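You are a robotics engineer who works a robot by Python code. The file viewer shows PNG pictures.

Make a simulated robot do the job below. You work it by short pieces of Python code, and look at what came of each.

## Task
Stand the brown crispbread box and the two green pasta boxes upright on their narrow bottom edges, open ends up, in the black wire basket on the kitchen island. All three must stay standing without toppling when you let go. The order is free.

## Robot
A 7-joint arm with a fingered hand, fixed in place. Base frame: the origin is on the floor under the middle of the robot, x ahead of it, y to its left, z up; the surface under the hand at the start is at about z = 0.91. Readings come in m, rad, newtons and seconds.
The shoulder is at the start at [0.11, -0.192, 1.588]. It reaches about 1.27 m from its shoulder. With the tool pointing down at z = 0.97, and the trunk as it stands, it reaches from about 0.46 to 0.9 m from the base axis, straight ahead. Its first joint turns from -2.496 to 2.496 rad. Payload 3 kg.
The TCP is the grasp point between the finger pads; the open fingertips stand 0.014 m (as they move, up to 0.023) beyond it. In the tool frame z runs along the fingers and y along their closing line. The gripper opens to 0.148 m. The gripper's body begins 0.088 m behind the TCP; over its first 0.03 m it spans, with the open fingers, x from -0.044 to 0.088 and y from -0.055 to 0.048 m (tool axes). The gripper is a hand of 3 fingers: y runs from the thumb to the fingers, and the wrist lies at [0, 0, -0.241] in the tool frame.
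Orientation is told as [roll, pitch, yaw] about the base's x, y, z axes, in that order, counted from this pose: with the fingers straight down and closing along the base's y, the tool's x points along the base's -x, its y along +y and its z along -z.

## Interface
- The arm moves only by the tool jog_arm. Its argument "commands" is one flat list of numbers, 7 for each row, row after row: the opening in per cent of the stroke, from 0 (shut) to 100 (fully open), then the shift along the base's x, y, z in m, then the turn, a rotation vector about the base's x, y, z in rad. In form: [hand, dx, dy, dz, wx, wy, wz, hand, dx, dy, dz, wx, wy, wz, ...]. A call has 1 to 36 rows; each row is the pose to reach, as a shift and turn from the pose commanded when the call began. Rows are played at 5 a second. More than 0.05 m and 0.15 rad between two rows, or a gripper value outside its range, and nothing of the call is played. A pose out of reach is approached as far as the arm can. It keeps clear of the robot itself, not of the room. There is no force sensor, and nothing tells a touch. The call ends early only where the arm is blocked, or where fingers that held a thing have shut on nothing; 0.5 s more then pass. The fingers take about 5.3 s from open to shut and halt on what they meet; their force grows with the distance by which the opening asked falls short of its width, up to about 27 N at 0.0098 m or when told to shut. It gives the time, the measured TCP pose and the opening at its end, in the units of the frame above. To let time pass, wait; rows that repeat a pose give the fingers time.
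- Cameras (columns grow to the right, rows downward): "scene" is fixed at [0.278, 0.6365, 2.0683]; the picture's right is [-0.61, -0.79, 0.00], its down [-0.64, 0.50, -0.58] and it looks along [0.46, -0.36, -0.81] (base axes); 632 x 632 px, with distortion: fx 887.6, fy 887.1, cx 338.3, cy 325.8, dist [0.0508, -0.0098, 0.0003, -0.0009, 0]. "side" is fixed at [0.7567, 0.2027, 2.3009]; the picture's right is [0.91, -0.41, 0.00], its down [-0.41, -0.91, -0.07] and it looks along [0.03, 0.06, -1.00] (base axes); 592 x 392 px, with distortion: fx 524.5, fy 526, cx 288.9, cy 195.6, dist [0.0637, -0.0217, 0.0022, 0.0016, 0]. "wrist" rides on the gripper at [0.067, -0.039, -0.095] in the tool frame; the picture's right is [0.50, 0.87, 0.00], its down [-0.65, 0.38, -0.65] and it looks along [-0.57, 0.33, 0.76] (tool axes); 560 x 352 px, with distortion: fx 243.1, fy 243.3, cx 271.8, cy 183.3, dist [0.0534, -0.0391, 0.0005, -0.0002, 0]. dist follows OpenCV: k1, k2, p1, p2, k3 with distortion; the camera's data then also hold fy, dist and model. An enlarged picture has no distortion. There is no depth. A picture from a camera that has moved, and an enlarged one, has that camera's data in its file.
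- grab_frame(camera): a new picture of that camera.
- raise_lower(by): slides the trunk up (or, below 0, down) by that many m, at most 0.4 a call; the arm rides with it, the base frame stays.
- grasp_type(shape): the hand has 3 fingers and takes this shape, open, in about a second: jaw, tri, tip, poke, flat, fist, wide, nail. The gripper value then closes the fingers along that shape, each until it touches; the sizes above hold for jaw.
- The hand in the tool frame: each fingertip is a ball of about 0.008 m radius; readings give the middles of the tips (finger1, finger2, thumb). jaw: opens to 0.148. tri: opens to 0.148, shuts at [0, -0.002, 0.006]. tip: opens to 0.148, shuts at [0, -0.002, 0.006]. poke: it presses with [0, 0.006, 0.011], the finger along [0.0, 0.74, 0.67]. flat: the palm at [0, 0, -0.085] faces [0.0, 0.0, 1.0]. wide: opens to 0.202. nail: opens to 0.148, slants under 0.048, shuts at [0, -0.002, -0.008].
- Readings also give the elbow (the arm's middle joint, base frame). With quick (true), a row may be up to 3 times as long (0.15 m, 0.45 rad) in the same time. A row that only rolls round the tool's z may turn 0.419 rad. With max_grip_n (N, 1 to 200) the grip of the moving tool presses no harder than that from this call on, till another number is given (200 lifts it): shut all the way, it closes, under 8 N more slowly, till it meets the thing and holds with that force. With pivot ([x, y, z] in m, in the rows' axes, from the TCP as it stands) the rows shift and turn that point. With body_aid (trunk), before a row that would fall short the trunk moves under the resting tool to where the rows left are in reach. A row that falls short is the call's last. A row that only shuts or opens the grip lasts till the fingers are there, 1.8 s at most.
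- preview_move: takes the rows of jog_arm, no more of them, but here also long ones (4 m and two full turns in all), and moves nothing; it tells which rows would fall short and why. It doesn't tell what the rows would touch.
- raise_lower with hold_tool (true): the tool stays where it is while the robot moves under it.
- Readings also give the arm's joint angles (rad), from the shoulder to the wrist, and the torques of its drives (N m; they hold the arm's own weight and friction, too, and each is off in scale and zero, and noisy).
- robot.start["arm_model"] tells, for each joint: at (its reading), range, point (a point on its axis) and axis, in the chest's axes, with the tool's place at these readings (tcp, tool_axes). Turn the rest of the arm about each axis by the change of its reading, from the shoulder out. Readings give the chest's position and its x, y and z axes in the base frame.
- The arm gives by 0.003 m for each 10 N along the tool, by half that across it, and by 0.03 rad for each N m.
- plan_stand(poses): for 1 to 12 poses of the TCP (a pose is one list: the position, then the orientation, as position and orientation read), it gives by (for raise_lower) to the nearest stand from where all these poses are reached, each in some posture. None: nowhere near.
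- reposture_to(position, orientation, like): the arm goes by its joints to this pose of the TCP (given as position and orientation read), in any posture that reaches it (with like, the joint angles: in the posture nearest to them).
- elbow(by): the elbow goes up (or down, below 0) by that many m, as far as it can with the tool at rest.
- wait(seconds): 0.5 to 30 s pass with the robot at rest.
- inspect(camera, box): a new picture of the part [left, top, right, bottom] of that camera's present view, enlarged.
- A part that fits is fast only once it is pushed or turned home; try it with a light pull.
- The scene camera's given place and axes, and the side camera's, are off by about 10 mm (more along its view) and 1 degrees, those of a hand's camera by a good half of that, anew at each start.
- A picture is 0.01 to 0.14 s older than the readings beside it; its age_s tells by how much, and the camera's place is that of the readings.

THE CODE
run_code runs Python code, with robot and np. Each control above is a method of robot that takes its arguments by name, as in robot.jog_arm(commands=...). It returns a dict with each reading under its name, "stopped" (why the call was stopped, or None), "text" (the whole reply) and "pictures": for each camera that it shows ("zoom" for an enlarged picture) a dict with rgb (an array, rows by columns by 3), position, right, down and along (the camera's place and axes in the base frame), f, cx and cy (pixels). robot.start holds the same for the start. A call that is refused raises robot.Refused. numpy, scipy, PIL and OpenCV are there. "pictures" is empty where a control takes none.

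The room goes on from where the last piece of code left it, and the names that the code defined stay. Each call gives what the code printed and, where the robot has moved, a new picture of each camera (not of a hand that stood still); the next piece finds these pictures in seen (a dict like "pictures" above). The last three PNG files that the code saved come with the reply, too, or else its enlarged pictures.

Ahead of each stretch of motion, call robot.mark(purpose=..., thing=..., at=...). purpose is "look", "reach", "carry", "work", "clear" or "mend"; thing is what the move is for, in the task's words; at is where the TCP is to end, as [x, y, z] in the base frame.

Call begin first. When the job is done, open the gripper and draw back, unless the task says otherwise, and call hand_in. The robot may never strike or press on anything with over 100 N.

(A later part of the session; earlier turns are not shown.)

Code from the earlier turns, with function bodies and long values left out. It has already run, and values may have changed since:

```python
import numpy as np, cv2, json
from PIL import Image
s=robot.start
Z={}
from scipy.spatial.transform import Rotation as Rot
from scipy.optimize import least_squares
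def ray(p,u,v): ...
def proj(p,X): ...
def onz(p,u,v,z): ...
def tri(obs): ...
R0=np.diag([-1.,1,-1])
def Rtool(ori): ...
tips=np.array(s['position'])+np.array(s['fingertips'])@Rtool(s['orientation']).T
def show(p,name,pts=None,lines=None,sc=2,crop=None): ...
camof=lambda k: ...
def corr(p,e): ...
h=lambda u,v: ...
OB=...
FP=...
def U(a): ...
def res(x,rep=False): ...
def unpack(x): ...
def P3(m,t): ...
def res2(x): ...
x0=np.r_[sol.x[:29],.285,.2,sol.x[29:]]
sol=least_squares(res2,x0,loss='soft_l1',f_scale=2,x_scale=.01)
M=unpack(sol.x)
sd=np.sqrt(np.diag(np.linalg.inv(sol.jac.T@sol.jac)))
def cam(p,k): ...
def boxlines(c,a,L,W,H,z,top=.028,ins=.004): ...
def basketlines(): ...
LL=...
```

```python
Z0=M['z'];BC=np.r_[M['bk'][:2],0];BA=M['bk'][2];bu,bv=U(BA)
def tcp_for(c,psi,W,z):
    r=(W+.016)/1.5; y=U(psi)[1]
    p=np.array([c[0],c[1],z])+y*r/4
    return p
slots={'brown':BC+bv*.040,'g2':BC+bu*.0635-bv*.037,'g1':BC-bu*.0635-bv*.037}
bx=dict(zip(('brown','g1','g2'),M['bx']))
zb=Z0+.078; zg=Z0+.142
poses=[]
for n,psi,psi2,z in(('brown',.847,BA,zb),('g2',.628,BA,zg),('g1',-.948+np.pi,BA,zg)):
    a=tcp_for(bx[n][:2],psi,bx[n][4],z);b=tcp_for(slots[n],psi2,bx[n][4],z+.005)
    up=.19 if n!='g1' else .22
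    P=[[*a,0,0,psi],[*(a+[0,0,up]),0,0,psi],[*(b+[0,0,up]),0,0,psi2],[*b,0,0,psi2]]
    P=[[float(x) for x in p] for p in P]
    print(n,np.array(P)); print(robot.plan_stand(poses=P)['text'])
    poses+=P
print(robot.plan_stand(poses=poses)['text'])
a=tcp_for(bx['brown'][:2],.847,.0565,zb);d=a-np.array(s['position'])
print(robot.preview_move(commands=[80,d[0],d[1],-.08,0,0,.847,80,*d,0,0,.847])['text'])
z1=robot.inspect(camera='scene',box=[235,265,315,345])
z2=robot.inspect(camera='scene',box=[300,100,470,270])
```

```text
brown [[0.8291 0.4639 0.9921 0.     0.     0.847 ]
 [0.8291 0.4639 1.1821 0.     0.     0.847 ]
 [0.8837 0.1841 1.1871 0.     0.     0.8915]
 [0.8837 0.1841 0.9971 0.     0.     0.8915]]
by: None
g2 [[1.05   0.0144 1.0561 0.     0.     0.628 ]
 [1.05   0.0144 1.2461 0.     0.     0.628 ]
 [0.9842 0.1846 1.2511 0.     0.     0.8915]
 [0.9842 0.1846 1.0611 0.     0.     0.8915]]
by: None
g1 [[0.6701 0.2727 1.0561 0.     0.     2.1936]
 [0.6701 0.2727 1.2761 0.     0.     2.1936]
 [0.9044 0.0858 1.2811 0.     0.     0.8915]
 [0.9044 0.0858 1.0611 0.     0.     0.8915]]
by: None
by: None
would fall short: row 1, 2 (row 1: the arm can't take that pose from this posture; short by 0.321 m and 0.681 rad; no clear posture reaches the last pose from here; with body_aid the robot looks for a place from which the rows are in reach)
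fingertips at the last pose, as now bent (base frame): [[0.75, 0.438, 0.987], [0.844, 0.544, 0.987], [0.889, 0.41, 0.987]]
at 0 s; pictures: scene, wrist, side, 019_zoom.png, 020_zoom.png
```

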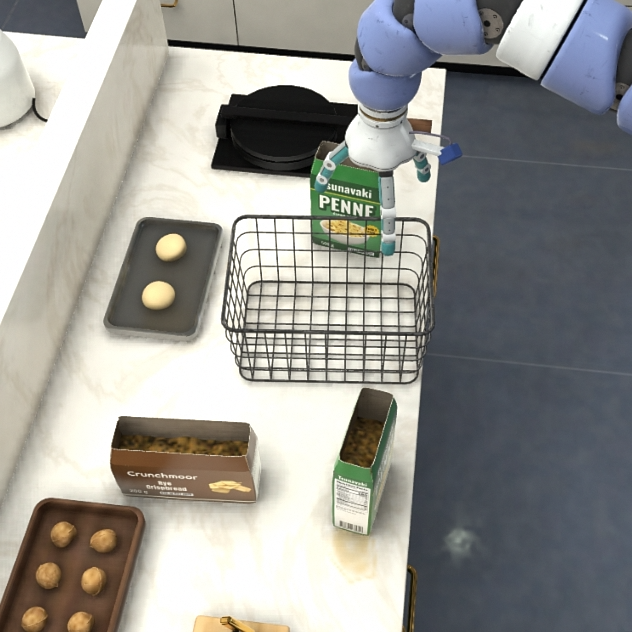

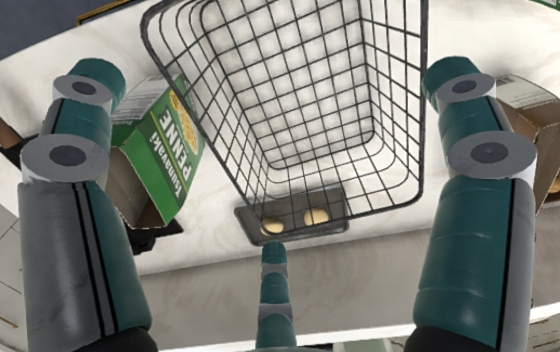

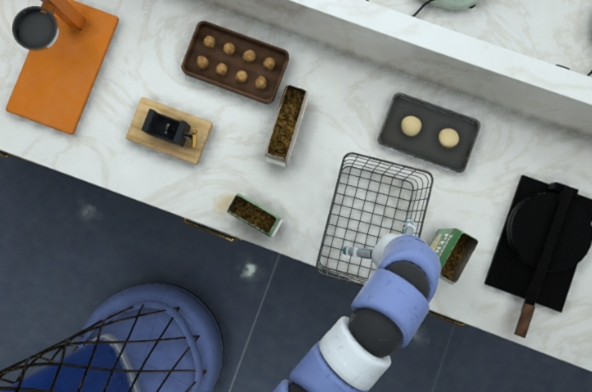

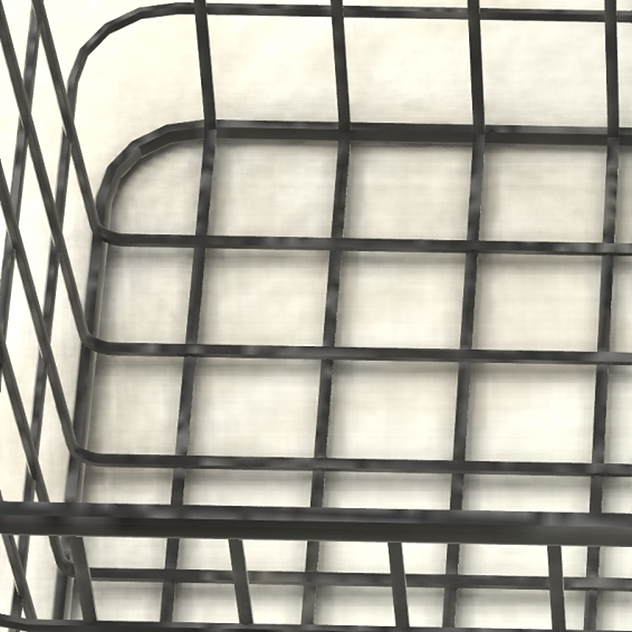

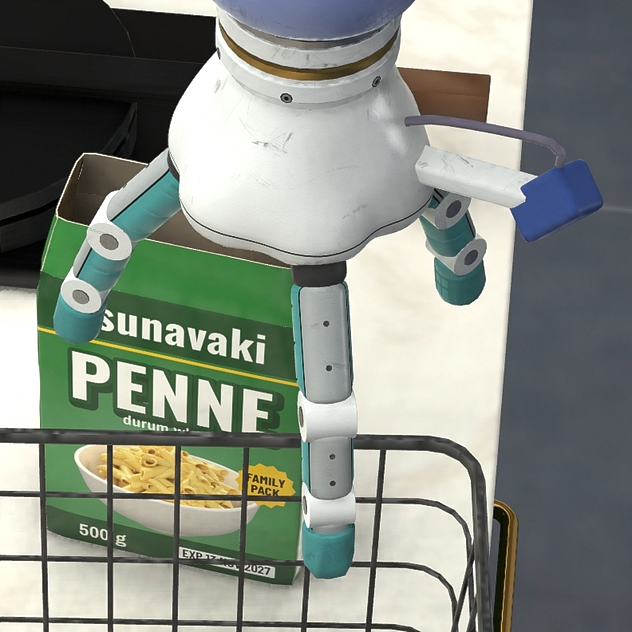

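```python
am=s['arm_model'];AT=np.array(am['at']);RG=np.array(am['range']);PT=np.array(am['point']);AX=np.array(am['axis'])
CH=np.array(s['chest position']);CA=np.array(s['chest axes']).T
def fk(q,dz=0):
    R=np.eye(3);t=np.zeros(3);pts=[]
    for i in range(7):
        pts.append(R@PT[i]+t)
        Ri=Rot.from_rotvec(AX[i]*(q[i]-AT[i])).as_matrix()
        t=t+R@(PT[i]-Ri@PT[i]);R=R@Ri
    p=R@np.array(am['tcp'])+t
    o=CH+[0,0,dz]
    return CA@p+o,CA@R@np.array(am['tool_axes']).T,np.array(pts)@CA.T+o
def Rg(a,tilt,flip=False):
    # fingers lean toward heading a by tilt; closing line across heading
    R=Rot.from_euler('z',a).as_matrix()@Rot.from_euler('y',-tilt).as_matrix()
    if flip: R=R@Rot.from_euler('z',np.pi).as_matrix()
    return R@R0
def ori(R): return Rot.from_matrix(R@R0.T).as_euler('xyz')
def pose(p,R): return [float(x) for x in (*p,*ori(R))]
print(fk(AT)[0],Rg(.847,.5))
import time
t0=time.time()
for n,c,a,z in(('brown',bx['brown'],.847,zb),('bslot',slots['brown'],BA,zb),('g2',bx['g2'],.628,zg),('g2slot',slots['g2'],BA,zg),('g1slot',slots['g1'],BA,zg),('g1',bx['g1'],2.194,zg),('g1b',bx['g1'],-.948,zg)):
    out=[]
    for td in(0,10,15,20,25,30,35,40,50):
        out.append((td,robot.plan_stand(poses=[pose([c[0],c[1],z],Rg(a,np.radians(td),True))])['by']))
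    print(n,round(np.hypot(c[0]-.11,c[1]+.192),3),out)
print(time.time()-t0)
```

```text
[0.8999 0.0854 1.1888] [[-0.5812 -0.7493  0.3175]
 [-0.6576  0.6622  0.3592]
 [-0.4794  0.     -0.8776]]
brown 0.975 [(0, None), (10, None), (15, None), (20, None), (25, None), (30, -0.3), (35, -0.3), (40, -0.3), (50, -0.3)]
bslot 0.865 [(0, None), (10, -0.3), (15, -0.2), (20, -0.2), (25, -0.1), (30, -0.1), (35, -0.1), (40, -0.1), (50, -0.1)]
g2 0.967 [(0, None), (10, None), (15, None), (20, None), (25, None), (30, -0.2), (35, -0.3), (40, -0.3), (50, -0.2)]
g2slot 0.957 [(0, None), (10, None), (15, None), (20, None), (25, None), (30, -0.3), (35, -0.3), (40, -0.3), (50, -0.2)]
g1slot 0.848 [(0, -0.1), (10, -0.2), (15, -0.1), (20, -0.1), (25, 0.0), (30, 0.0), (35, 0.0), (40, 0.0), (50, 0.0)]
g1 0.739 [(0, 0.0), (10, 0.0), (15, 0.0), (20, 0.0), (25, 0.0), (30, 0.0), (35, 0.0), (40, 0.0), (50, -0.1)]
g1b 0.739 [(0, 0.0), (10, 0.0), (15, 0.0), (20, 0.0), (25, 0.0), (30, 0.0), (35, -0.1), (40, -0.1), (50, -0.1)]
9.860994577407837
at 0 s; pictures: scene, wrist, side
```

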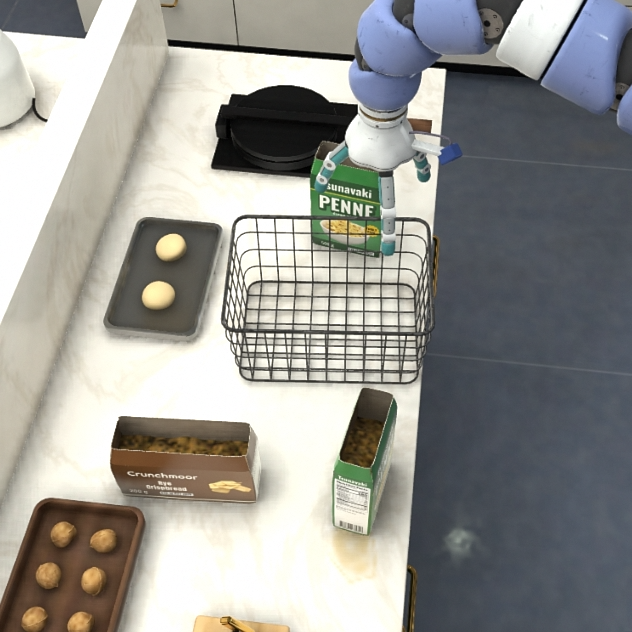

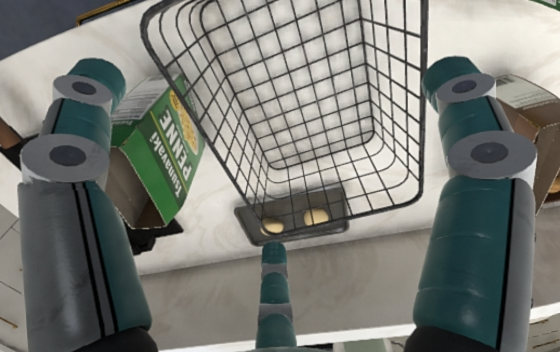

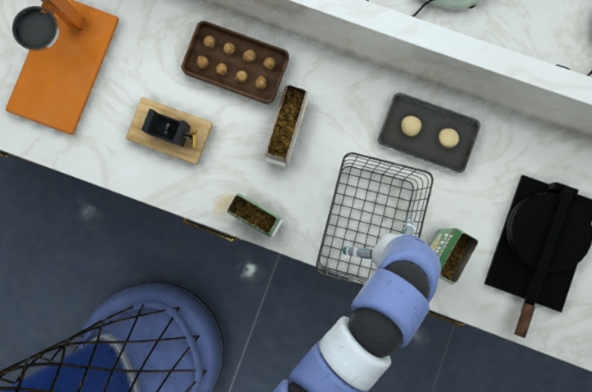

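```python
from scipy.optimize import minimize
def ik(p,R,dz,q0=None,reg=1e-3):
    q0=np.array([.2,.5,0,.05,0,-.4,1.3]) if q0 is None else q0
    def f(q):
        a,B,_=fk(q,dz);return np.r_[a-p,.3*Rot.from_matrix(B@R.T).as_rotvec(),reg*(q-q0)]
    r=least_squares(f,np.clip(q0,RG[:,0]+1e-3,RG[:,1]-1e-3),bounds=(RG[:,0],RG[:,1]))
    return r.x,np.linalg.norm(r.fun[:6])
def margin(p,R,dz):
    d=np.array([p[0]-.11,p[1]+.192,0]);d/=np.linalg.norm(d)
    q0=np.array([-np.arctan2(d[1],d[0]),.5,0,.02,0,-.4,1.3])
    def f(x):
        a,B,_=fk(x[:7],dz);return np.r_[30*(a-p-d*x[7]),10*Rot.from_matrix(B@R.T).as_rotvec(),(x[7]-.3)]
    r=least_squares(f,np.r_[q0,0],bounds=(np.r_[RG[:,0],-1],np.r_[RG[:,1],1]),max_nfev=60)
    return r.x[7],r.x[:7]
def grip(c,a,W,tilt,s_off,Th,z0):
    R=Rg(a,tilt,True);r=(W+.016)/1.5
    T=np.array([c[0],c[1],z0+Th])+U(a)[0]*s_off
    return T+R[:,1]*r/4-R[:,2]*.015,R
for n,c,a,W,so,Th,tds in(('brown',bx['brown'],.847,.0565,-.015,.063,(30,35)),('g2',bx['g2'],.628,.051,-.003,.122,(35,42)),('g2slot',slots['g2'],BA,.051,-.003,.127,(35,42)),('g1slot',slots['g1'],BA,.051,0,.135,(15,))):
  for td in tds:
    p,R=grip(c,a,W,np.radians(td),so,Th,Z0)
    for dz in(-.1,-.15,-.2,-.25):
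        print(n,td,dz,[round(margin(p+[0,0,u],R,dz)[0],3) for u in(0,.09,.18)])
```

```text
brown 30 -0.1 [np.float64(0.02), np.float64(0.027), np.float64(0.024)]
brown 30 -0.15 [np.float64(0.025), np.float64(0.027), np.float64(0.017)]
brown 30 -0.2 [np.float64(0.027), np.float64(0.023), np.float64(0.005)]
brown 30 -0.25 [np.float64(0.026), np.float64(0.012), np.float64(-0.014)]
brown 35 -0.1 [np.float64(0.036), np.float64(0.045), np.float64(0.043)]
brown 35 -0.15 [np.float64(0.043), np.float64(0.046), np.float64(0.035)]
brown 35 -0.2 [np.float64(0.046), np.float64(0.038), np.float64(0.027)]
brown 35 -0.25 [np.float64(0.045), np.float64(0.033), np.float64(0.015)]
g2 35 -0.1 [np.float64(0.021), np.float64(0.022), np.float64(0.013)]
g2 35 -0.15 [np.float64(0.023), np.float64(0.019), np.float64(0.003)]
g2 35 -0.2 [np.float64(0.022), np.float64(0.011), np.float64(-0.011)]
g2 35 -0.25 [np.float64(0.018), np.float64(0.001), np.float64(-0.028)]
g2 42 -0.1 [np.float64(0.039), np.float64(0.044), np.float64(0.034)]
g2 42 -0.15 [np.float64(0.043), np.float64(0.034), np.float64(0.027)]
g2 42 -0.2 [np.float64(0.043), np.float64(0.034), np.float64(0.016)]
g2 42 -0.25 [np.float64(0.035), np.float64(0.026), np.float64(-0.0)]
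g2slot 35 -0.1 [np.float64(0.024), np.float64(0.025), np.float64(0.015)]
g2slot 35 -0.15 [np.float64(0.026), np.float64(0.021), np.float64(0.005)]
g2slot 35 -0.2 [np.float64(0.025), np.float64(0.013), np.float64(-0.009)]
g2slot 35 -0.25 [np.float64(0.02), np.float64(0.002), np.float64(-0.027)]
g2slot 42 -0.1 [np.float64(0.041), np.float64(0.045), np.float64(0.038)]
g2slot 42 -0.15 [np.float64(0.045), np.float64(0.042), np.float64(0.029)]
g2slot 42 -0.2 [np.float64(0.045), np.float64(0.036), np.float64(0.016)]
g2slot 42 -0.25 [np.float64(0.041), np.float64(0.027), np.float64(-0.0)]
g1slot 15 -0.1 [np.float64(0.063), np.float64(0.059), np.float64(0.044)]
g1slot 15 -0.15 [np.float64(0.062), np.float64(0.051), np.float64(0.028)]
g1slot 15 -0.2 [np.float64(0.057), np.float64(0.041), np.float64(0.025)]
g1slot 15 -0.25 [np.float64(0.05), np.float64(0.025), np.float64(0.035)]
at 0 s; pictures: none, as the robot has not moved
```

```python
slots={'brown':BC+bu*.012+bv*.035,'g2':BC+bu*.0635-bv*.046,'g1':BC-bu*.0635-bv*.046}
P0=np.array(s['position']);RR0=Rtool(s['orientation'])
def rows_of(WP,p0,R_0,dzs=0):
    out=[]
    for g,p,R in WP:
        out+=[float(g),*map(float,p-p0-[0,0,dzs]),*map(float,Rot.from_matrix(R@R_0.T).as_rotvec())]
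    return out
UP=np.array([0,0,1.])
def route(tb,tg2,tg1):
    WP=[]
    for n,a,W,td,so,Th in(('brown',.847,.0565,tb,-.015,.063),('g2',.628,.051,tg2,-.003,.123),('g1',2.194,.051,tg1,0,.132)):
        p,R=grip(bx[n],a,W,np.radians(td),so,Th,Z0);p2,R2=grip(slots[n],BA,W,np.radians(td),so,Th,Z0+.005)
        WP+=[(70,p+UP*.12,R),(70,p,R),(70,p+UP*.17,R),(70,p2+UP*.18,R2),(70,p2,R2),(70,p2+UP*.14,R2)]
    return WP
for dz in(-.1,-.15,-.2,-.25):
  for tb,tg in((30,35),(34,40)):
    WP=route(tb,tg,15)
    WP=[(70,P0+[-.03,0,dz+.02],Rg(2.2,.2,True))]+WP
    print(dz,tb,tg,robot.preview_move(commands=rows_of(WP,P0,RR0,dz))['text'].split('\n')[0])
```

```text
-0.1 30 35 every row is in reach
-0.1 34 40 every row is in reach
-0.15 30 35 every row is in reach
-0.15 34 40 every row is in reach
-0.2 30 35 would fall short: row 16, 17 (row 16: joint 2, 6 at its end (1 is at the shoulder); short by 0.049 m and 0.0 rad; another posture of the arm reaches the last pose; with body_aid the robot looks for a place from which the rows are in reach)
-0.2 34 40 would fall short: row 16, 17 (row 16: joint 2, 6 at its end (1 is at the shoulder); short by 0.05 m and 0.0 rad; another posture of the arm reaches the last pose; with body_aid the robot looks for a place from which the rows are in reach)
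-0.25 30 35 would fall short: row 10, 11, 14, 15, 16, 17 (row 10: joint 2 at its end (1 is at the shoulder); short by 0.011 m and 0.0 rad; the last pose is in reach with the trunk moved by 0.05 m; with body_aid the robot looks for a place from which the rows are in reach)
-0.25 34 40 would fall short: row 14, 15, 16, 17 (row 14: joint 2, 6 at its end (1 is at the shoulder); short by 0.056 m and 0.227 rad; the last pose is in reach with the trunk moved by 0.05 m; with body_aid the robot looks for a place from which the rows are in reach)
at 0 s; pictures: scene, wrist, side
```

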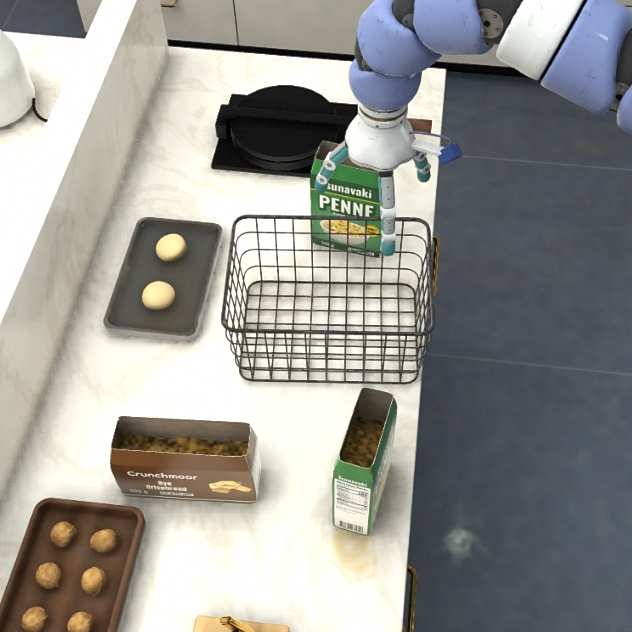

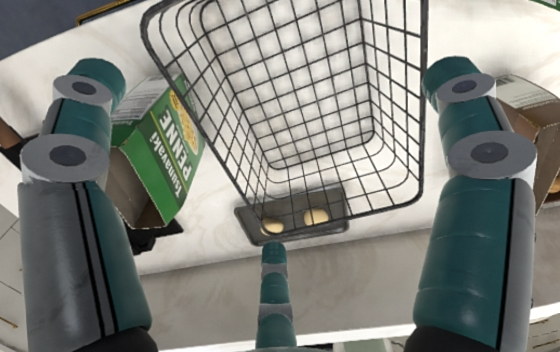

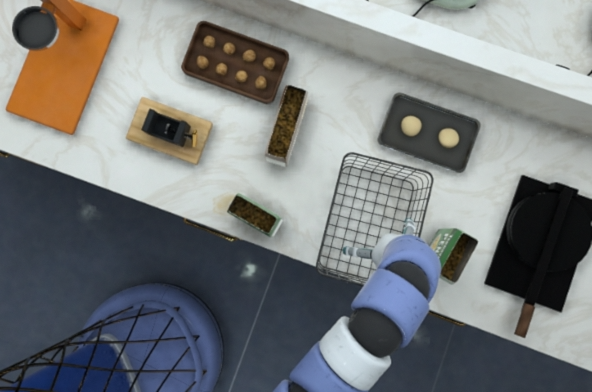

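```python
def pv(WP,dz=0,p0=None,R_0=None):
    return robot.preview_move(commands=rows_of(WP,P0 if p0 is None else p0,RR0 if R_0 is None else R_0,dz))['text'].split('\n')[0]
for dz in(0,-.05,-.1,-.15):
    for n,a,W,td,so,Th,c in(('brown',.847,.0565,30,-.015,.063,bx['brown']),('g2',.628,.051,35,-.003,.123,bx['g2']),('g2s',BA,.051,35,-.003,.128,slots['g2'])):
        p,R=grip(c,a,W,np.radians(td),so,Th,Z0)
        d=np.array([p[0]-.11,p[1]+.192,0]);d/=np.linalg.norm(d)
        o=[]
        for m in(0,.01,.02):
            t=pv([(70,P0+[-.03,0,dz+.02],Rg(2.2,.2,True)),(70,p+UP*.17+d*m,R),(70,p+d*m,R)],dz)
            o.append('ok' if t.startswith('every') else t[18:26])
        print(dz,n,o)
p,R=grip(bx['brown'],.847,.0565,np.radians(30),-.015,.063,Z0)
q,e=ik(p,R,-.1,np.array([-.7,.45,0,.05,0,-.3,1.3]));print(q,e,fk(q,-.1)[2])
```

```text
0 brown ['ok', 'ok', 'row 3 (r']
0 g2 ['ok', 'ok', 'ok']
0 g2s ['ok', 'ok', 'ok']
-0.05 brown ['ok', 'ok', 'ok']
-0.05 g2 ['ok', 'ok', 'ok']
-0.05 g2s ['ok', 'ok', 'ok']
-0.1 brown ['ok', 'ok', 'ok']
-0.1 g2 ['ok', 'ok', 'ok']
-0.1 g2s ['ok', 'ok', 'ok']
-0.15 brown ['ok', 'ok', 'ok']
-0.15 g2 ['ok', 'ok', 'ok']
-0.15 g2s ['ok', 'ok', 'ok']
[-0.6794  0.5224  0.0161  0.0036  0.1136 -0.3566  1.3425] 4.5231474704061064e-07 [[ 0.1109 -0.1922  1.4886]
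 [ 0.2013 -0.1191  1.3047]
 [ 0.3138 -0.0078  1.3042]
 [ 0.5674  0.1838  1.3145]
 [ 0.6309  0.2318  1.3154]
 [ 0.7526  0.3407  1.1985]
 [ 0.7725  0.3632  1.1465]]
at 0 s; pictures: scene, wrist, side
```

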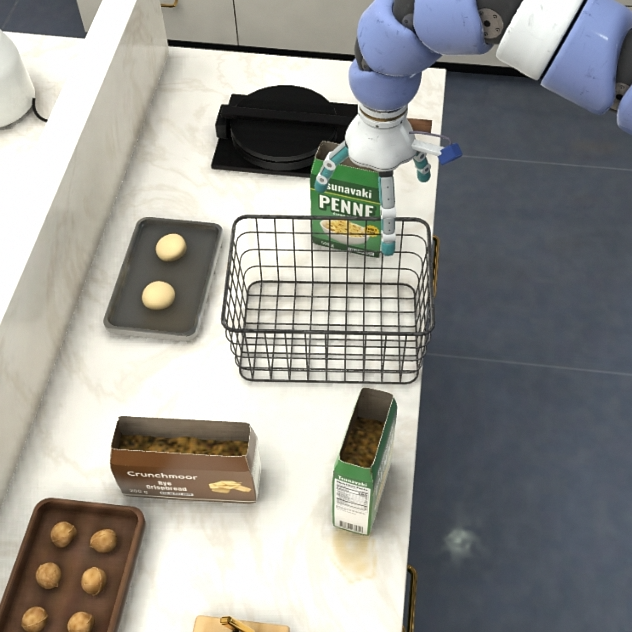

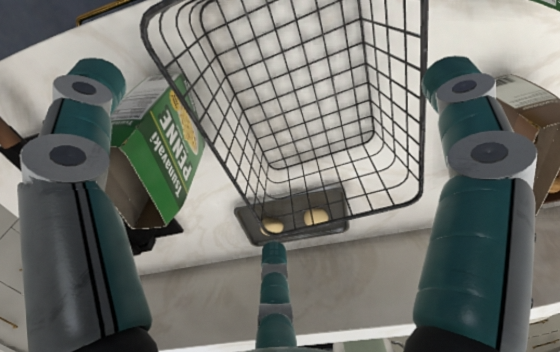

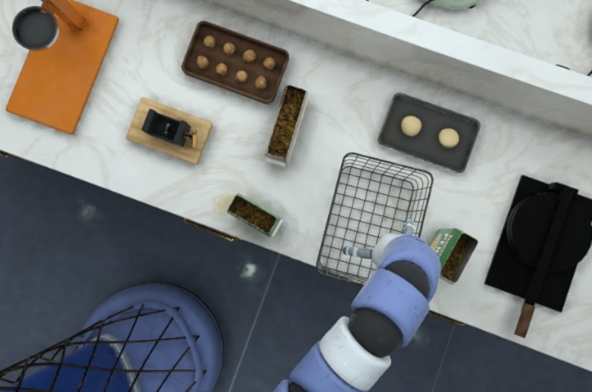

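```python
from scipy.spatial.transform import Slerp
from scipy.ndimage import gaussian_filter1d
ST=dict(p=P0.copy(),R=RR0.copy(),g=100.)
def plan(WP,vs=.04,ws=.13,blend=.6,ramp=2.0):
    W=[(ST['g'],ST['p'],ST['R'])]+list(WP)
    T=[0]
    for a,b in zip(W[:-1],W[1:]):
        T.append(T[-1]+max(np.linalg.norm(b[1]-a[1])/vs,Rot.from_matrix(b[2]@a[2].T).magnitude()/ws,1e-3))
    tt=np.linspace(0,T[-1],801)
    P=np.stack([np.interp(tt,T,[w[1][i] for w in W]) for i in range(3)],1)
    if len(W)>2 and blend>0:
        E=np.r_[2*P[0]-P[:0:-1],P,2*P[-1]-P[-2::-1]]
        P=gaussian_filter1d(E,blend/(tt[1]),axis=0)[800:1601]
    sl=Slerp(T,Rot.from_matrix([w[2] for w in W]))
    n=int(np.ceil(T[-1]+ramp));k=np.arange(n)+.5
    v=np.minimum(1,np.minimum(k,n-k)/ramp);ts=np.minimum(np.cumsum(v)/v.sum()*T[-1],T[-1])
    return [(np.interp(t,T,[w[0] for w in W]),np.array([np.interp(t,tt,P[:,i]) for i in range(3)]),sl(t).as_matrix()) for t in ts]
def rep(r):
    global LAST
    LAST=r
    print({k:r[k] for k in('stopped','clock','position','orientation','gripper_width','fingertips','joint angles','joint torques','chest position')})
    print('err',np.array(r['position'])-ST['p'],Rot.from_matrix(Rtool(r['orientation'])@ST['R'].T).as_rotvec())
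def go(rows,check=True,**kw):
    c=rows_of(rows,ST['p'],ST['R'])
    if check:
        t=robot.preview_move(commands=c)['text']
        if not t.startswith('every'): print('NOT RUN',len(rows),t);raise RuntimeError('reach')
    r=robot.jog_arm(commands=c,**kw)
    ST.update(g=rows[-1][0],p=rows[-1][1].copy(),R=rows[-1][2].copy())
    print(len(rows),'rows');rep(r)
    if r['stopped']: print(r['text']);raise RuntimeError('stopped')
    return r
pb,Rb=grip(bx['brown'],.847,.0565,np.radians(30),-.015,.063,Z0)
pre=pb-Rb[:,2]*.05+UP*.075
Rm=Slerp([0,1],Rot.from_matrix([RR0,Rb]))(.5).as_matrix()
rows=plan([(95,np.array([.845,.25,1.186]),Rm),(90,pre+UP*.05,Rb),(90,pre,Rb)])
robot.mark(purpose='reach',thing='brown crispbread box',at=[float(x) for x in pb])
go(rows)
```

```text
22 rows
{'stopped': None, 'clock': 5.2, 'position': [0.8135, 0.4113, 1.1071], 'orientation': [0.004, 0.522, -2.293], 'gripper_width': 0.1348, 'fingertips': [[0.065, 0.0384, 0.0058], [-0.0654, 0.0383, 0.0065], [-0.0005, -0.0749, 0.0057]], 'joint angles': [0.005, 0.557, -0.473, -0.03, 0.023, -0.33, 1.674], 'joint torques': [-2.1, 25.08, 0.36, 0.99, 0.56, 0.64, -0.25], 'chest position': [0.0031, -0.0016, 1.4928]}
err [-0.0022 -0.001  -0.0012] [-0.0035 -0.0015 -0.0004]
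at 5 s; pictures: scene, wrist, side
```

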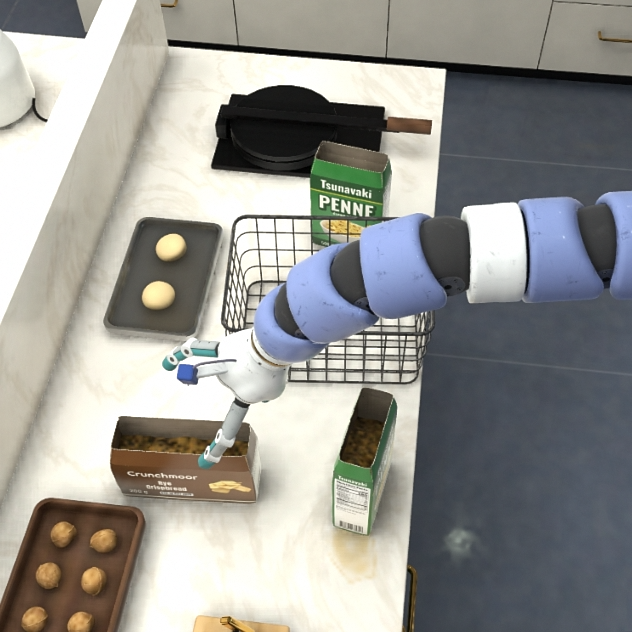

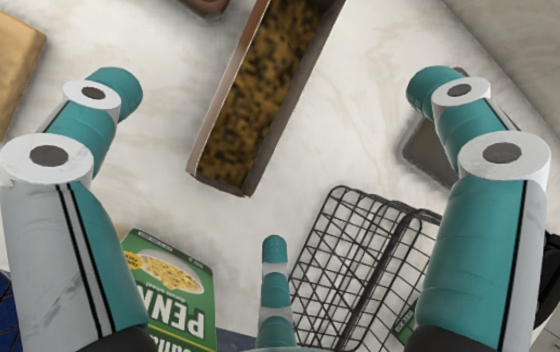

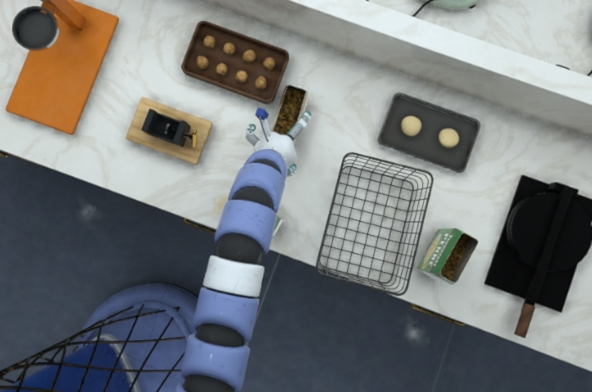

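```python
Z['wrist2']=seen['wrist']
Z['sc4']=robot.inspect(camera='scene',box=[290,130,420,260])['pictures']['zoom']
Z['sd4']=robot.inspect(camera='side',box=[395,215,505,288])['pictures']['zoom']
Z['sc5']=robot.inspect(camera='scene',box=[100,310,300,510])['pictures']['zoom']
Z['sdb3']=robot.inspect(camera='side',box=[260,145,495,301])['pictures']['zoom']
def tipsw(r): return np.array(r['position'])+np.array(r['fingertips'])@Rtool(r['orientation']).T
tips2=tipsw(LAST)
def over(p,k,name,LL,sc=2,pts=None):
    c=cam(p,k);out=[]
    for l in LL:
        l=np.concatenate([np.linspace(a,b,12) for a,b in zip(l[:-1],l[1:])])
        d=l-c['position'];ok=(d@c['along'])/np.linalg.norm(d,axis=1)>.58
        uv=proj(c,l)
        for i in range(len(l)-1):
            if ok[i] and ok[i+1]: out.append(uv[i:i+2])
    show(p,name,lines=out,sc=sc,pts=None if pts is None else proj(c,pts))
over(Z['wrist2'],'wrist','a.png',LL,pts=tips2);over(Z['sc5'],'scene','b.png',LL,pts=tips2);over(Z['sdb3'],'side','c.png',LL)
```

```text
at 5 s; pictures: a.png, b.png, c.png
```

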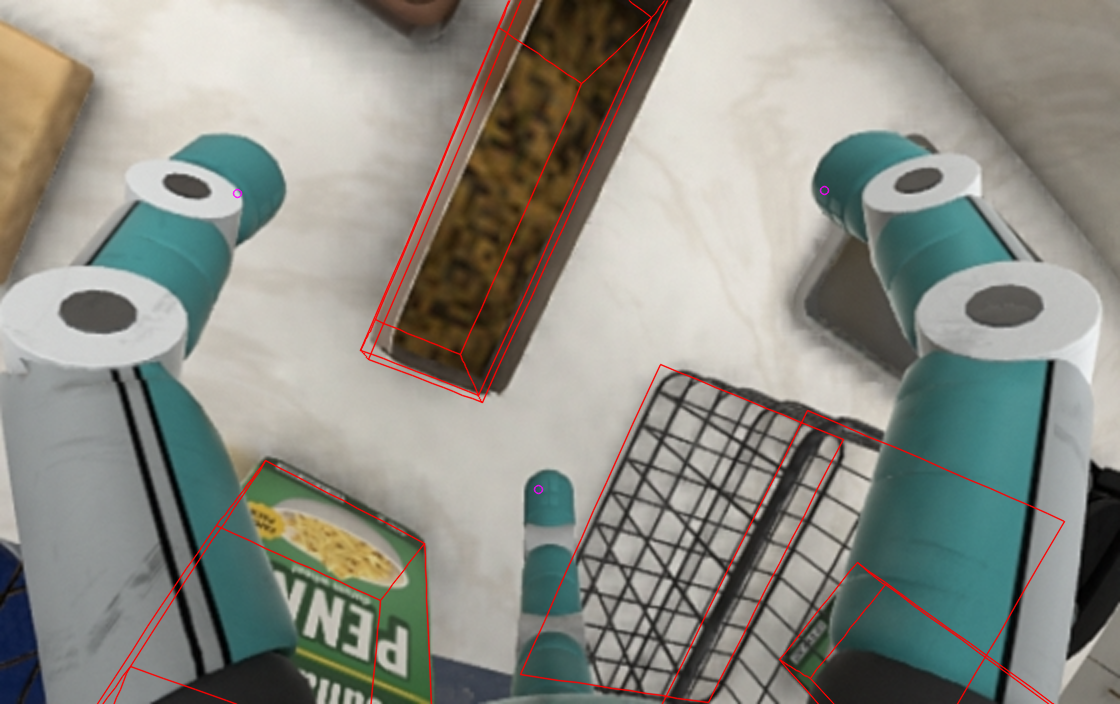

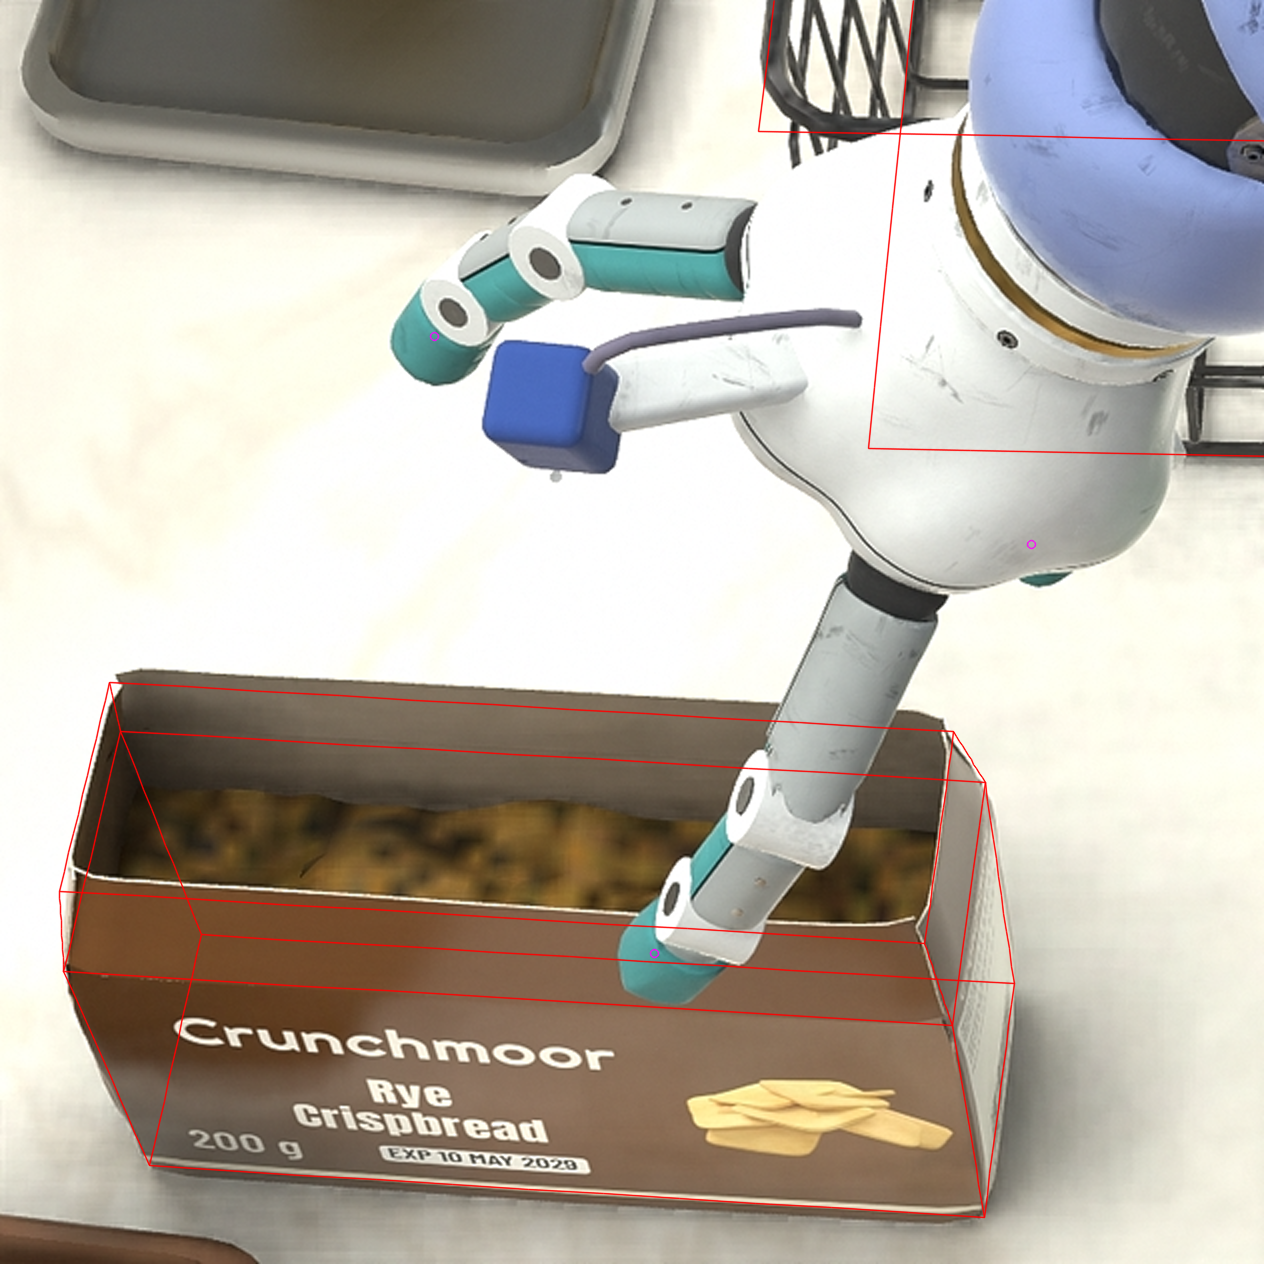

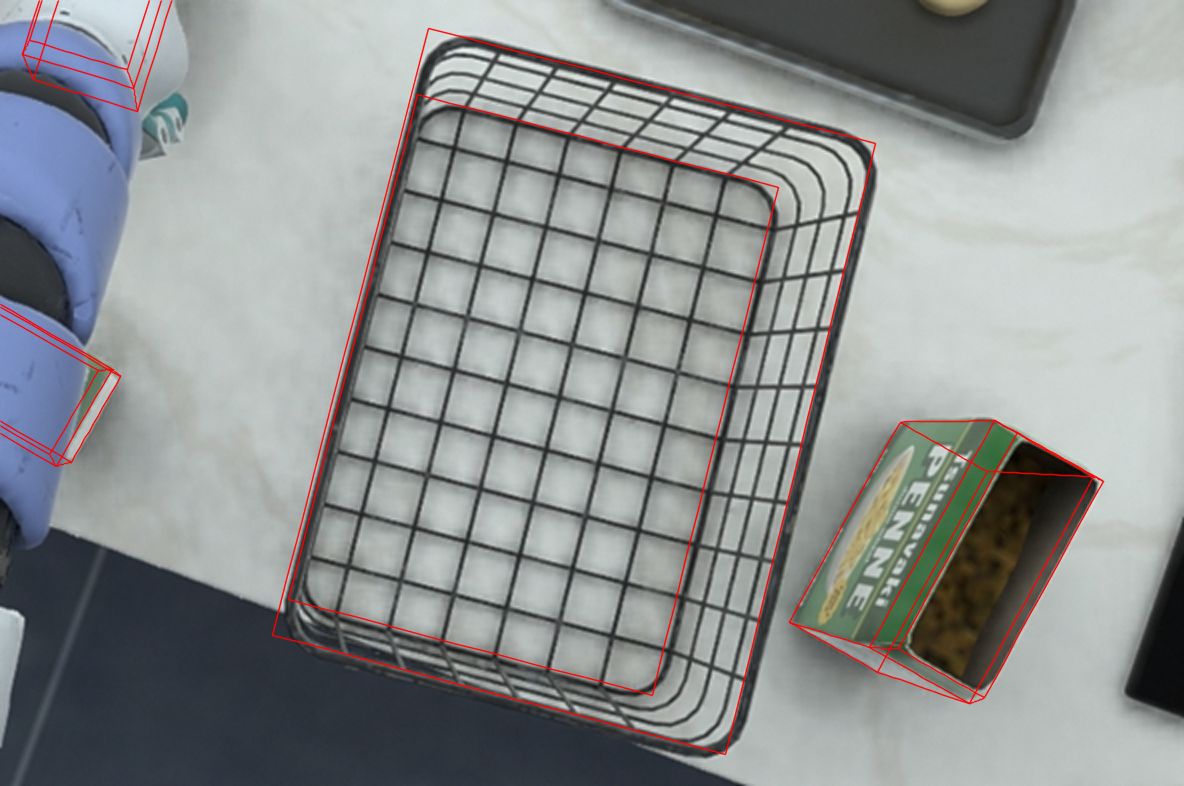

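```python
k_=lambda p:('k',tuple(p))
OB+=[('wrist2',k_(tips2[2]),h(235,183)),('wrist2',k_(tips2[0]),h(863,181)),('wrist2',k_(tips2[1]),h(549,492)),
 ('sc5',k_(tips2[0]),h(438,338)),('sc5',k_(tips2[2]),h(668,958)),('sc5',k_(tips2[1]),h(1043,541)),
 ('wrist2',('p',1),h(381,345)),('wrist2',('p',7),h(499,393)),('sc1',('p',7),(502,201)),('sd1',('p',7),(268,339)),
 ('wrist2',('b',0,-1,1,1),h(370,348)),('wrist2',('b',1,-1,1,0),h(268,457)),('wrist2',('b',1,1,1,0),h(426,541)),
 ('sdb3',('b',2,-1,1,0),h(791,623)),('sdb3',('b',2,-1,1,1),h(871,648)),('sdb3',('b',2,-1,-1,1),h(967,703)),
 ('sdb3',('f',9,7),h(668,644)),('sdb3',('f',10,6),h(602,685)),('sdb3',('f',9,6),h(614,631)),('sdb3',('r',9,7),h(749,679)),('sdb3',('r',10,6),h(637,736)),('sdb3',('r',5,7),h(806,444))]
def unpack(x):
    return dict(e={'scene':x[:6],'side':x[6:12],'wrist':x[12:18]},z=x[18],bk=x[19:31],bx=x[31:49].reshape(3,6),fp=x[49:].reshape(-1,3))
P3old=P3
def P3(m,t):
    if t[0] in 'fr':
        cx,cy,a,L,W,L2,W2,H,ou,ov,fl,fw=m['bk'];u,v=U(a);i,j=t[1:]
        si,sj=(5-i)/10,(3.5-j)/7
        if t[0]=='r': L,W=L2,W2
        return np.array([cx,cy,m['z']+(H if t[0]=='r' else .004)])+u*(si*L if i in(0,10) else si*fl+ou)+v*(sj*W if j in(0,7) else sj*fw+ov)
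    return P3old(m,t)
def res(x,rep=False):
    m=unpack(x);r=[]
    C={k:corr(Z[k],m['e'][camof(k)]) for k in set(o[0] for o in OB)}
    for k,t,uv in OB:
        d=proj(C[k],P3(m,t))[0]-uv
        sg={'f':1,'r':1.5,'t':3,'b':2.5,'p':2,'k':3}[t[0]]
        if k.startswith('wrist'): sg*=.6
        if rep and np.linalg.norm(d)>2.5: print(k,t[:5] if t[0]!='k' else 'k',d)
        r+=list(d/sg)
    for c,f in(('scene',1),('side',1),('wrist',.55)):
        r+=list(m['e'][c]/(f*np.array([.007,.007,.012,.012,.012,.012])))
    r.append((m['z']-.91)/.006)
    return np.array(r)
x0=np.r_[sol.x,.80,.37,1.035];x0[27:29]=0
sol=least_squares(res2,x0,loss='soft_l1',f_scale=2,x_scale=.01);M=unpack(sol.x);res(sol.x,True);print(M)
def model():
    LL=basketlines()
    for b in M['bx']: LL+=boxlines(b[:2],*b[2:],M['z'],top=.03,ins=.005)
    return LL
LL=model();over(Z['wrist2'],'wrist','a.png',LL,pts=tips2);over(Z['sdb3'],'side','c.png',LL)
```

```text
sdb2 ('r', 10, 4) [3.4451 2.096 ]
sdb2 ('t', 0) [-4.0578  0.6639]
sdb2 ('t', 1) [-5.3669  3.5739]
sc1 ('b', 0, 1, 1, 0) [2.9921 0.9751]
sd1 ('b', 0, -1, 1, 1) [0.8978 2.556 ]
sc2 ('b', 1, 1, -1, 1) [ 0.165  -6.2682]
sd2 ('b', 1, -1, -1, 1) [ 2.6597 -0.4134]
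sc3 ('b', 2, 1, 1, 0) [1.954  1.7967]
sd3 ('b', 2, 1, 1, 1) [3.549  0.1252]
wr ('b', 2, -1, 1, 1) [-0.6216 -5.5129]
sc1 ('p', 1) [-1.8486  1.9186]
wrist2 k [-2.7246 -0.31  ]
sc5 k [3.6176 0.1096]
sc5 k [-0.268  -2.6679]
wrist2 ('p', 1) [0.8631 3.4228]
sdb3 ('b', 2, -1, -1, 1) [ 3.0592 -1.1985]
sdb3 ('f', 9, 7) [1.3213 3.3516]
sdb3 ('r', 10, 6) [ 2.8955 -0.0666]
{'e': {'scene': array([-0.0025,  0.009 ,  0.011 ,  0.0044,  0.0027,  0.0009]), 'side': array([ 0.002 ,  0.0029,  0.0103,  0.0016, -0.0192,  0.0012]), 'wrist': array([-0.0021,  0.006 , -0.0004,  0.0072,  0.0037,  0.0056])}, 'z': np.float64(0.9066621026236552), 'bk': array([0.9275, 0.1483, 0.8889, 0.2718, 0.1917, 0.2917, 0.2128, 0.1493,
       0.0024, 0.0047, 0.2795, 0.1961]), 'bx': array([[ 0.8408,  0.4583,  0.8458,  0.1854,  0.055 ,  0.0983],
       [ 0.68  ,  0.2806, -0.9546,  0.1172,  0.051 ,  0.1636],
       [ 1.0598,  0.0042,  0.631 ,  0.1174,  0.0507,  0.1638]]), 'fp': array([[0.8795, 0.5357, 1.0398],
       [0.7666, 0.4076, 1.0351],
       [0.6645, 0.3356, 1.0987],
       [0.6318, 0.3138, 1.1001],
       [0.6939, 0.2265, 1.0977],
       [1.0896, 0.0502, 1.1005],
       [1.112 , 0.0194, 1.1016],
       [0.8034, 0.3763, 1.0344]])}
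at 5 s; pictures: a.png, c.png
```

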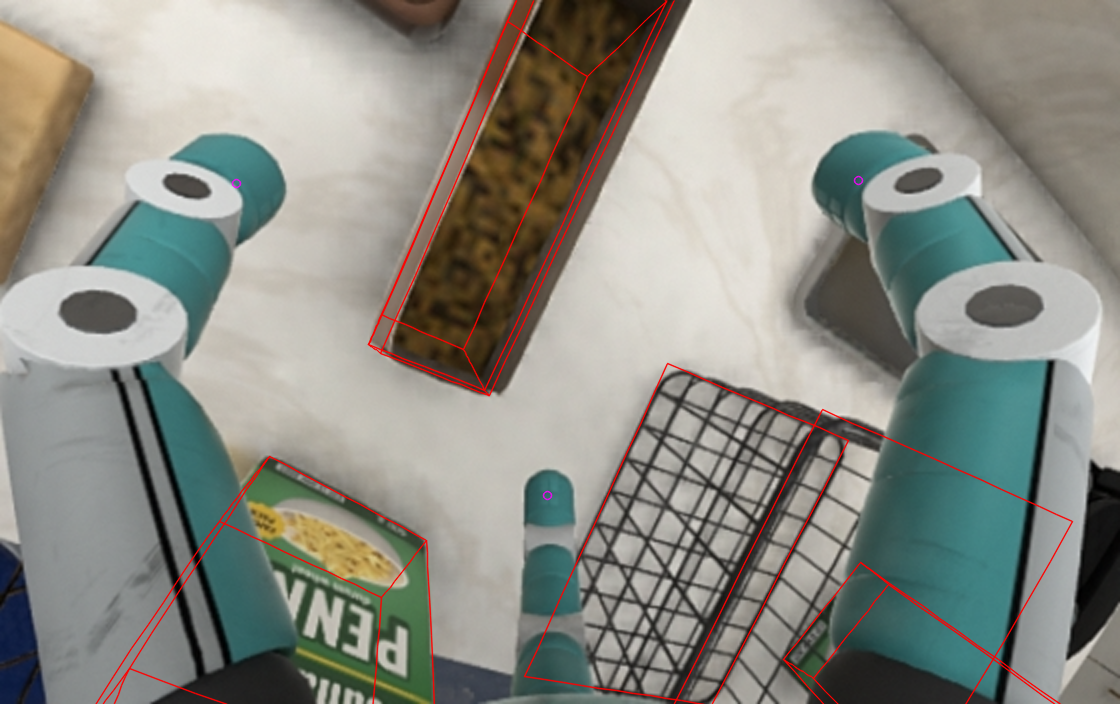

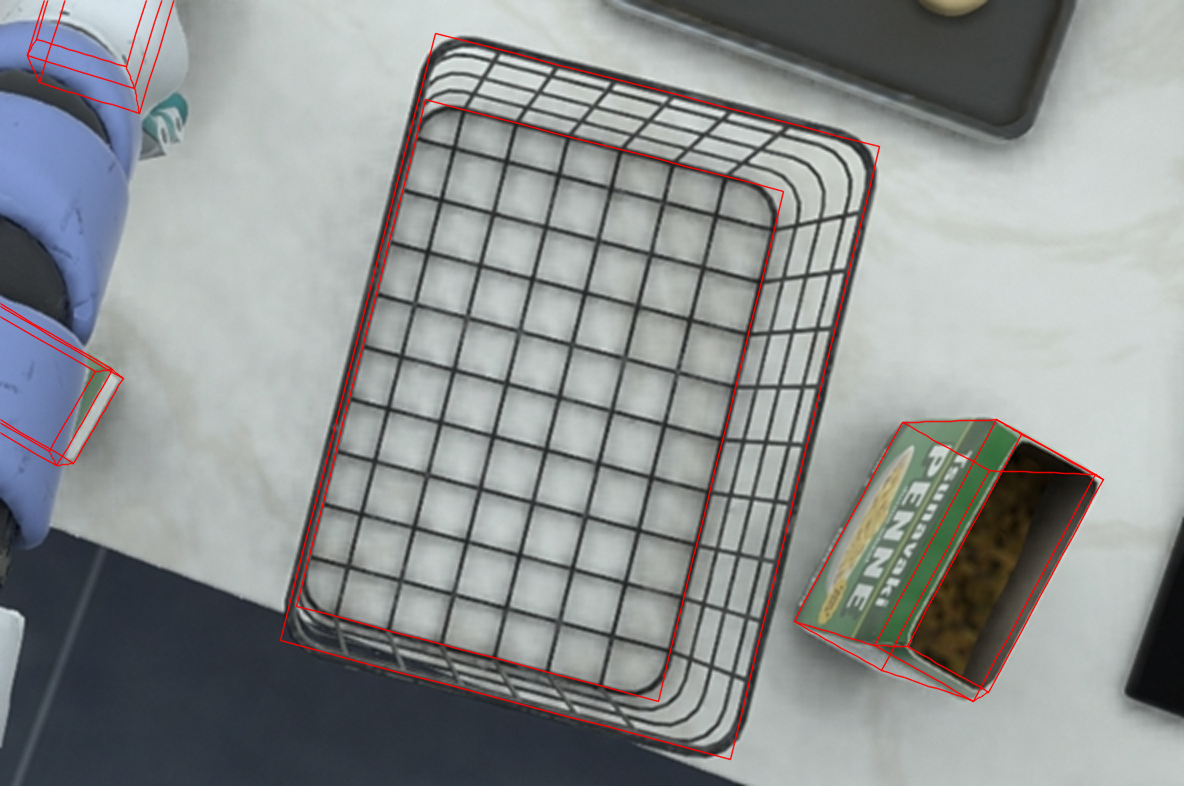

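```python
Z0=M['z'];BC=np.r_[M['bk'][:2],0];BA=M['bk'][2];bu,bv=U(BA);bx=dict(zip(('brown','g1','g2'),M['bx'].copy()))
def grip(c,a,W,td,s_off,Tz):
    R=Rg(a,np.radians(td),True);r=(W+.016)/1.5
    T=np.array([c[0],c[1],Tz])+U(a)[0]*s_off
    return T+R[:,1]*r/4-R[:,2]*.006,R
cb=np.r_[bx['brown'][:2],0]-U(.846)[1]*.0005
pb,Rb=grip(cb,.846,.058,28,-.025,.979)
print(pb)
robot.mark(purpose='reach',thing='brown crispbread box',at=[float(x) for x in pb])
go(plan([(85,pb+UP*.06-U(.846)[0]*.012,Rb),(74,pb,Rb)],vs=.025))
z=robot.inspect(camera='scene',box=[100,340,300,540])['pictures']['zoom']
```

```text
[0.8319 0.4289 0.9843]
8 rows
{'stopped': None, 'clock': 7.5, 'position': [0.8312, 0.4283, 0.9846], 'orientation': [0.0, 0.492, -2.293], 'gripper_width': 0.1093, 'fingertips': [[0.0544, 0.0315, 0.0063], [-0.0541, 0.0307, 0.0063], [0.0001, -0.0627, 0.0056]], 'joint angles': [-0.412, 0.475, -0.185, -0.002, -0.019, -0.312, 1.496], 'joint torques': [-0.32, 29.79, -3.15, 5.09, 0.49, 0.45, -0.14], 'chest position': [0.0027, -0.0005, 1.4944]}
err [-0.0007 -0.0006  0.0003] [ 0.0025 -0.0022  0.0026]
at 8 s; pictures: scene, wrist, side, 141_zoom.png
```

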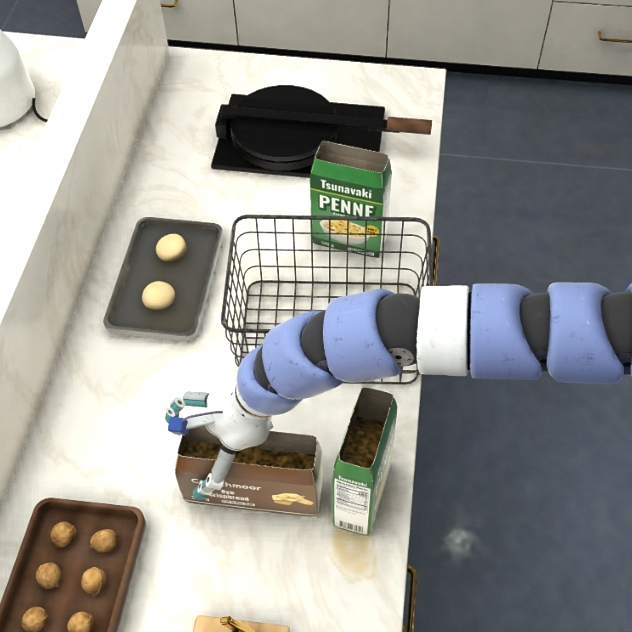

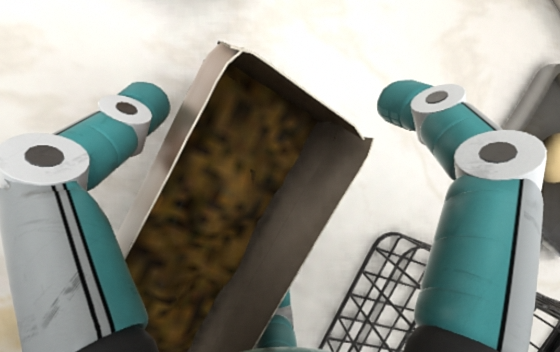

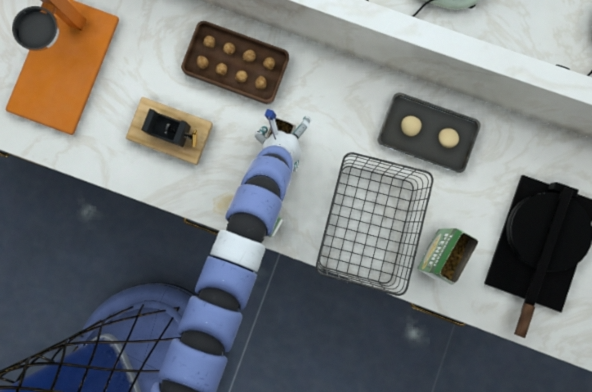

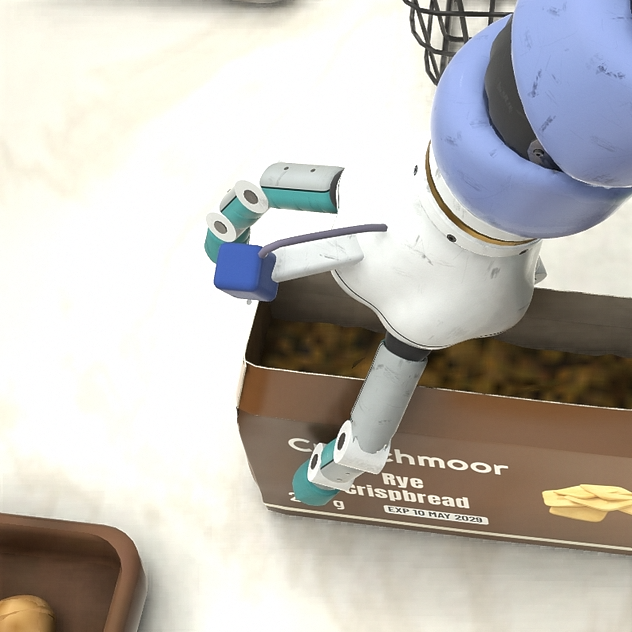

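```python
print(LAST['text'])
Z['wrist3']=seen['wrist']
Z['sc6']=robot.inspect(camera='scene',box=[160,370,340,550])['pictures']['zoom']
Z['sc7']=robot.inspect(camera='scene',box=[280,360,480,560])['pictures']['zoom']
Z['sd6']=robot.inspect(camera='side',box=[230,100,340,173])['pictures']['zoom']
show(Z['sc6'],'a.png');show(Z['wrist3'],'b.png');show(Z['sd6'],'c.png')
```

```text
clock: 7.5
position: [0.8312, 0.4283, 0.9846]
orientation: [0.0, 0.492, -2.293]
gripper_width: 0.1093
shape: jaw
fingertips: [[0.0544, 0.0315, 0.0063], [-0.0541, 0.0307, 0.0063], [0.0001, -0.0627, 0.0056]]
joint angles: [-0.412, 0.475, -0.185, -0.002, -0.019, -0.312, 1.496]
joint torques: [-0.32, 29.79, -3.15, 5.09, 0.49, 0.45, -0.14]
elbow: [0.5609, 0.1486, 1.3077]
joints allow a turn about the tool's z of: [1.745, -4.363]
trunk travel left (down, up): [-0.697, 0.193]
chest position: [0.0027, -0.0005, 1.4944]
chest axes: [[1.0, 0.0001, -0.002], [-0.0001, 1.0, -0.0002], [0.002, 0.0002, 1.0]]
at 8 s; pictures: a.png, b.png, c.png
```

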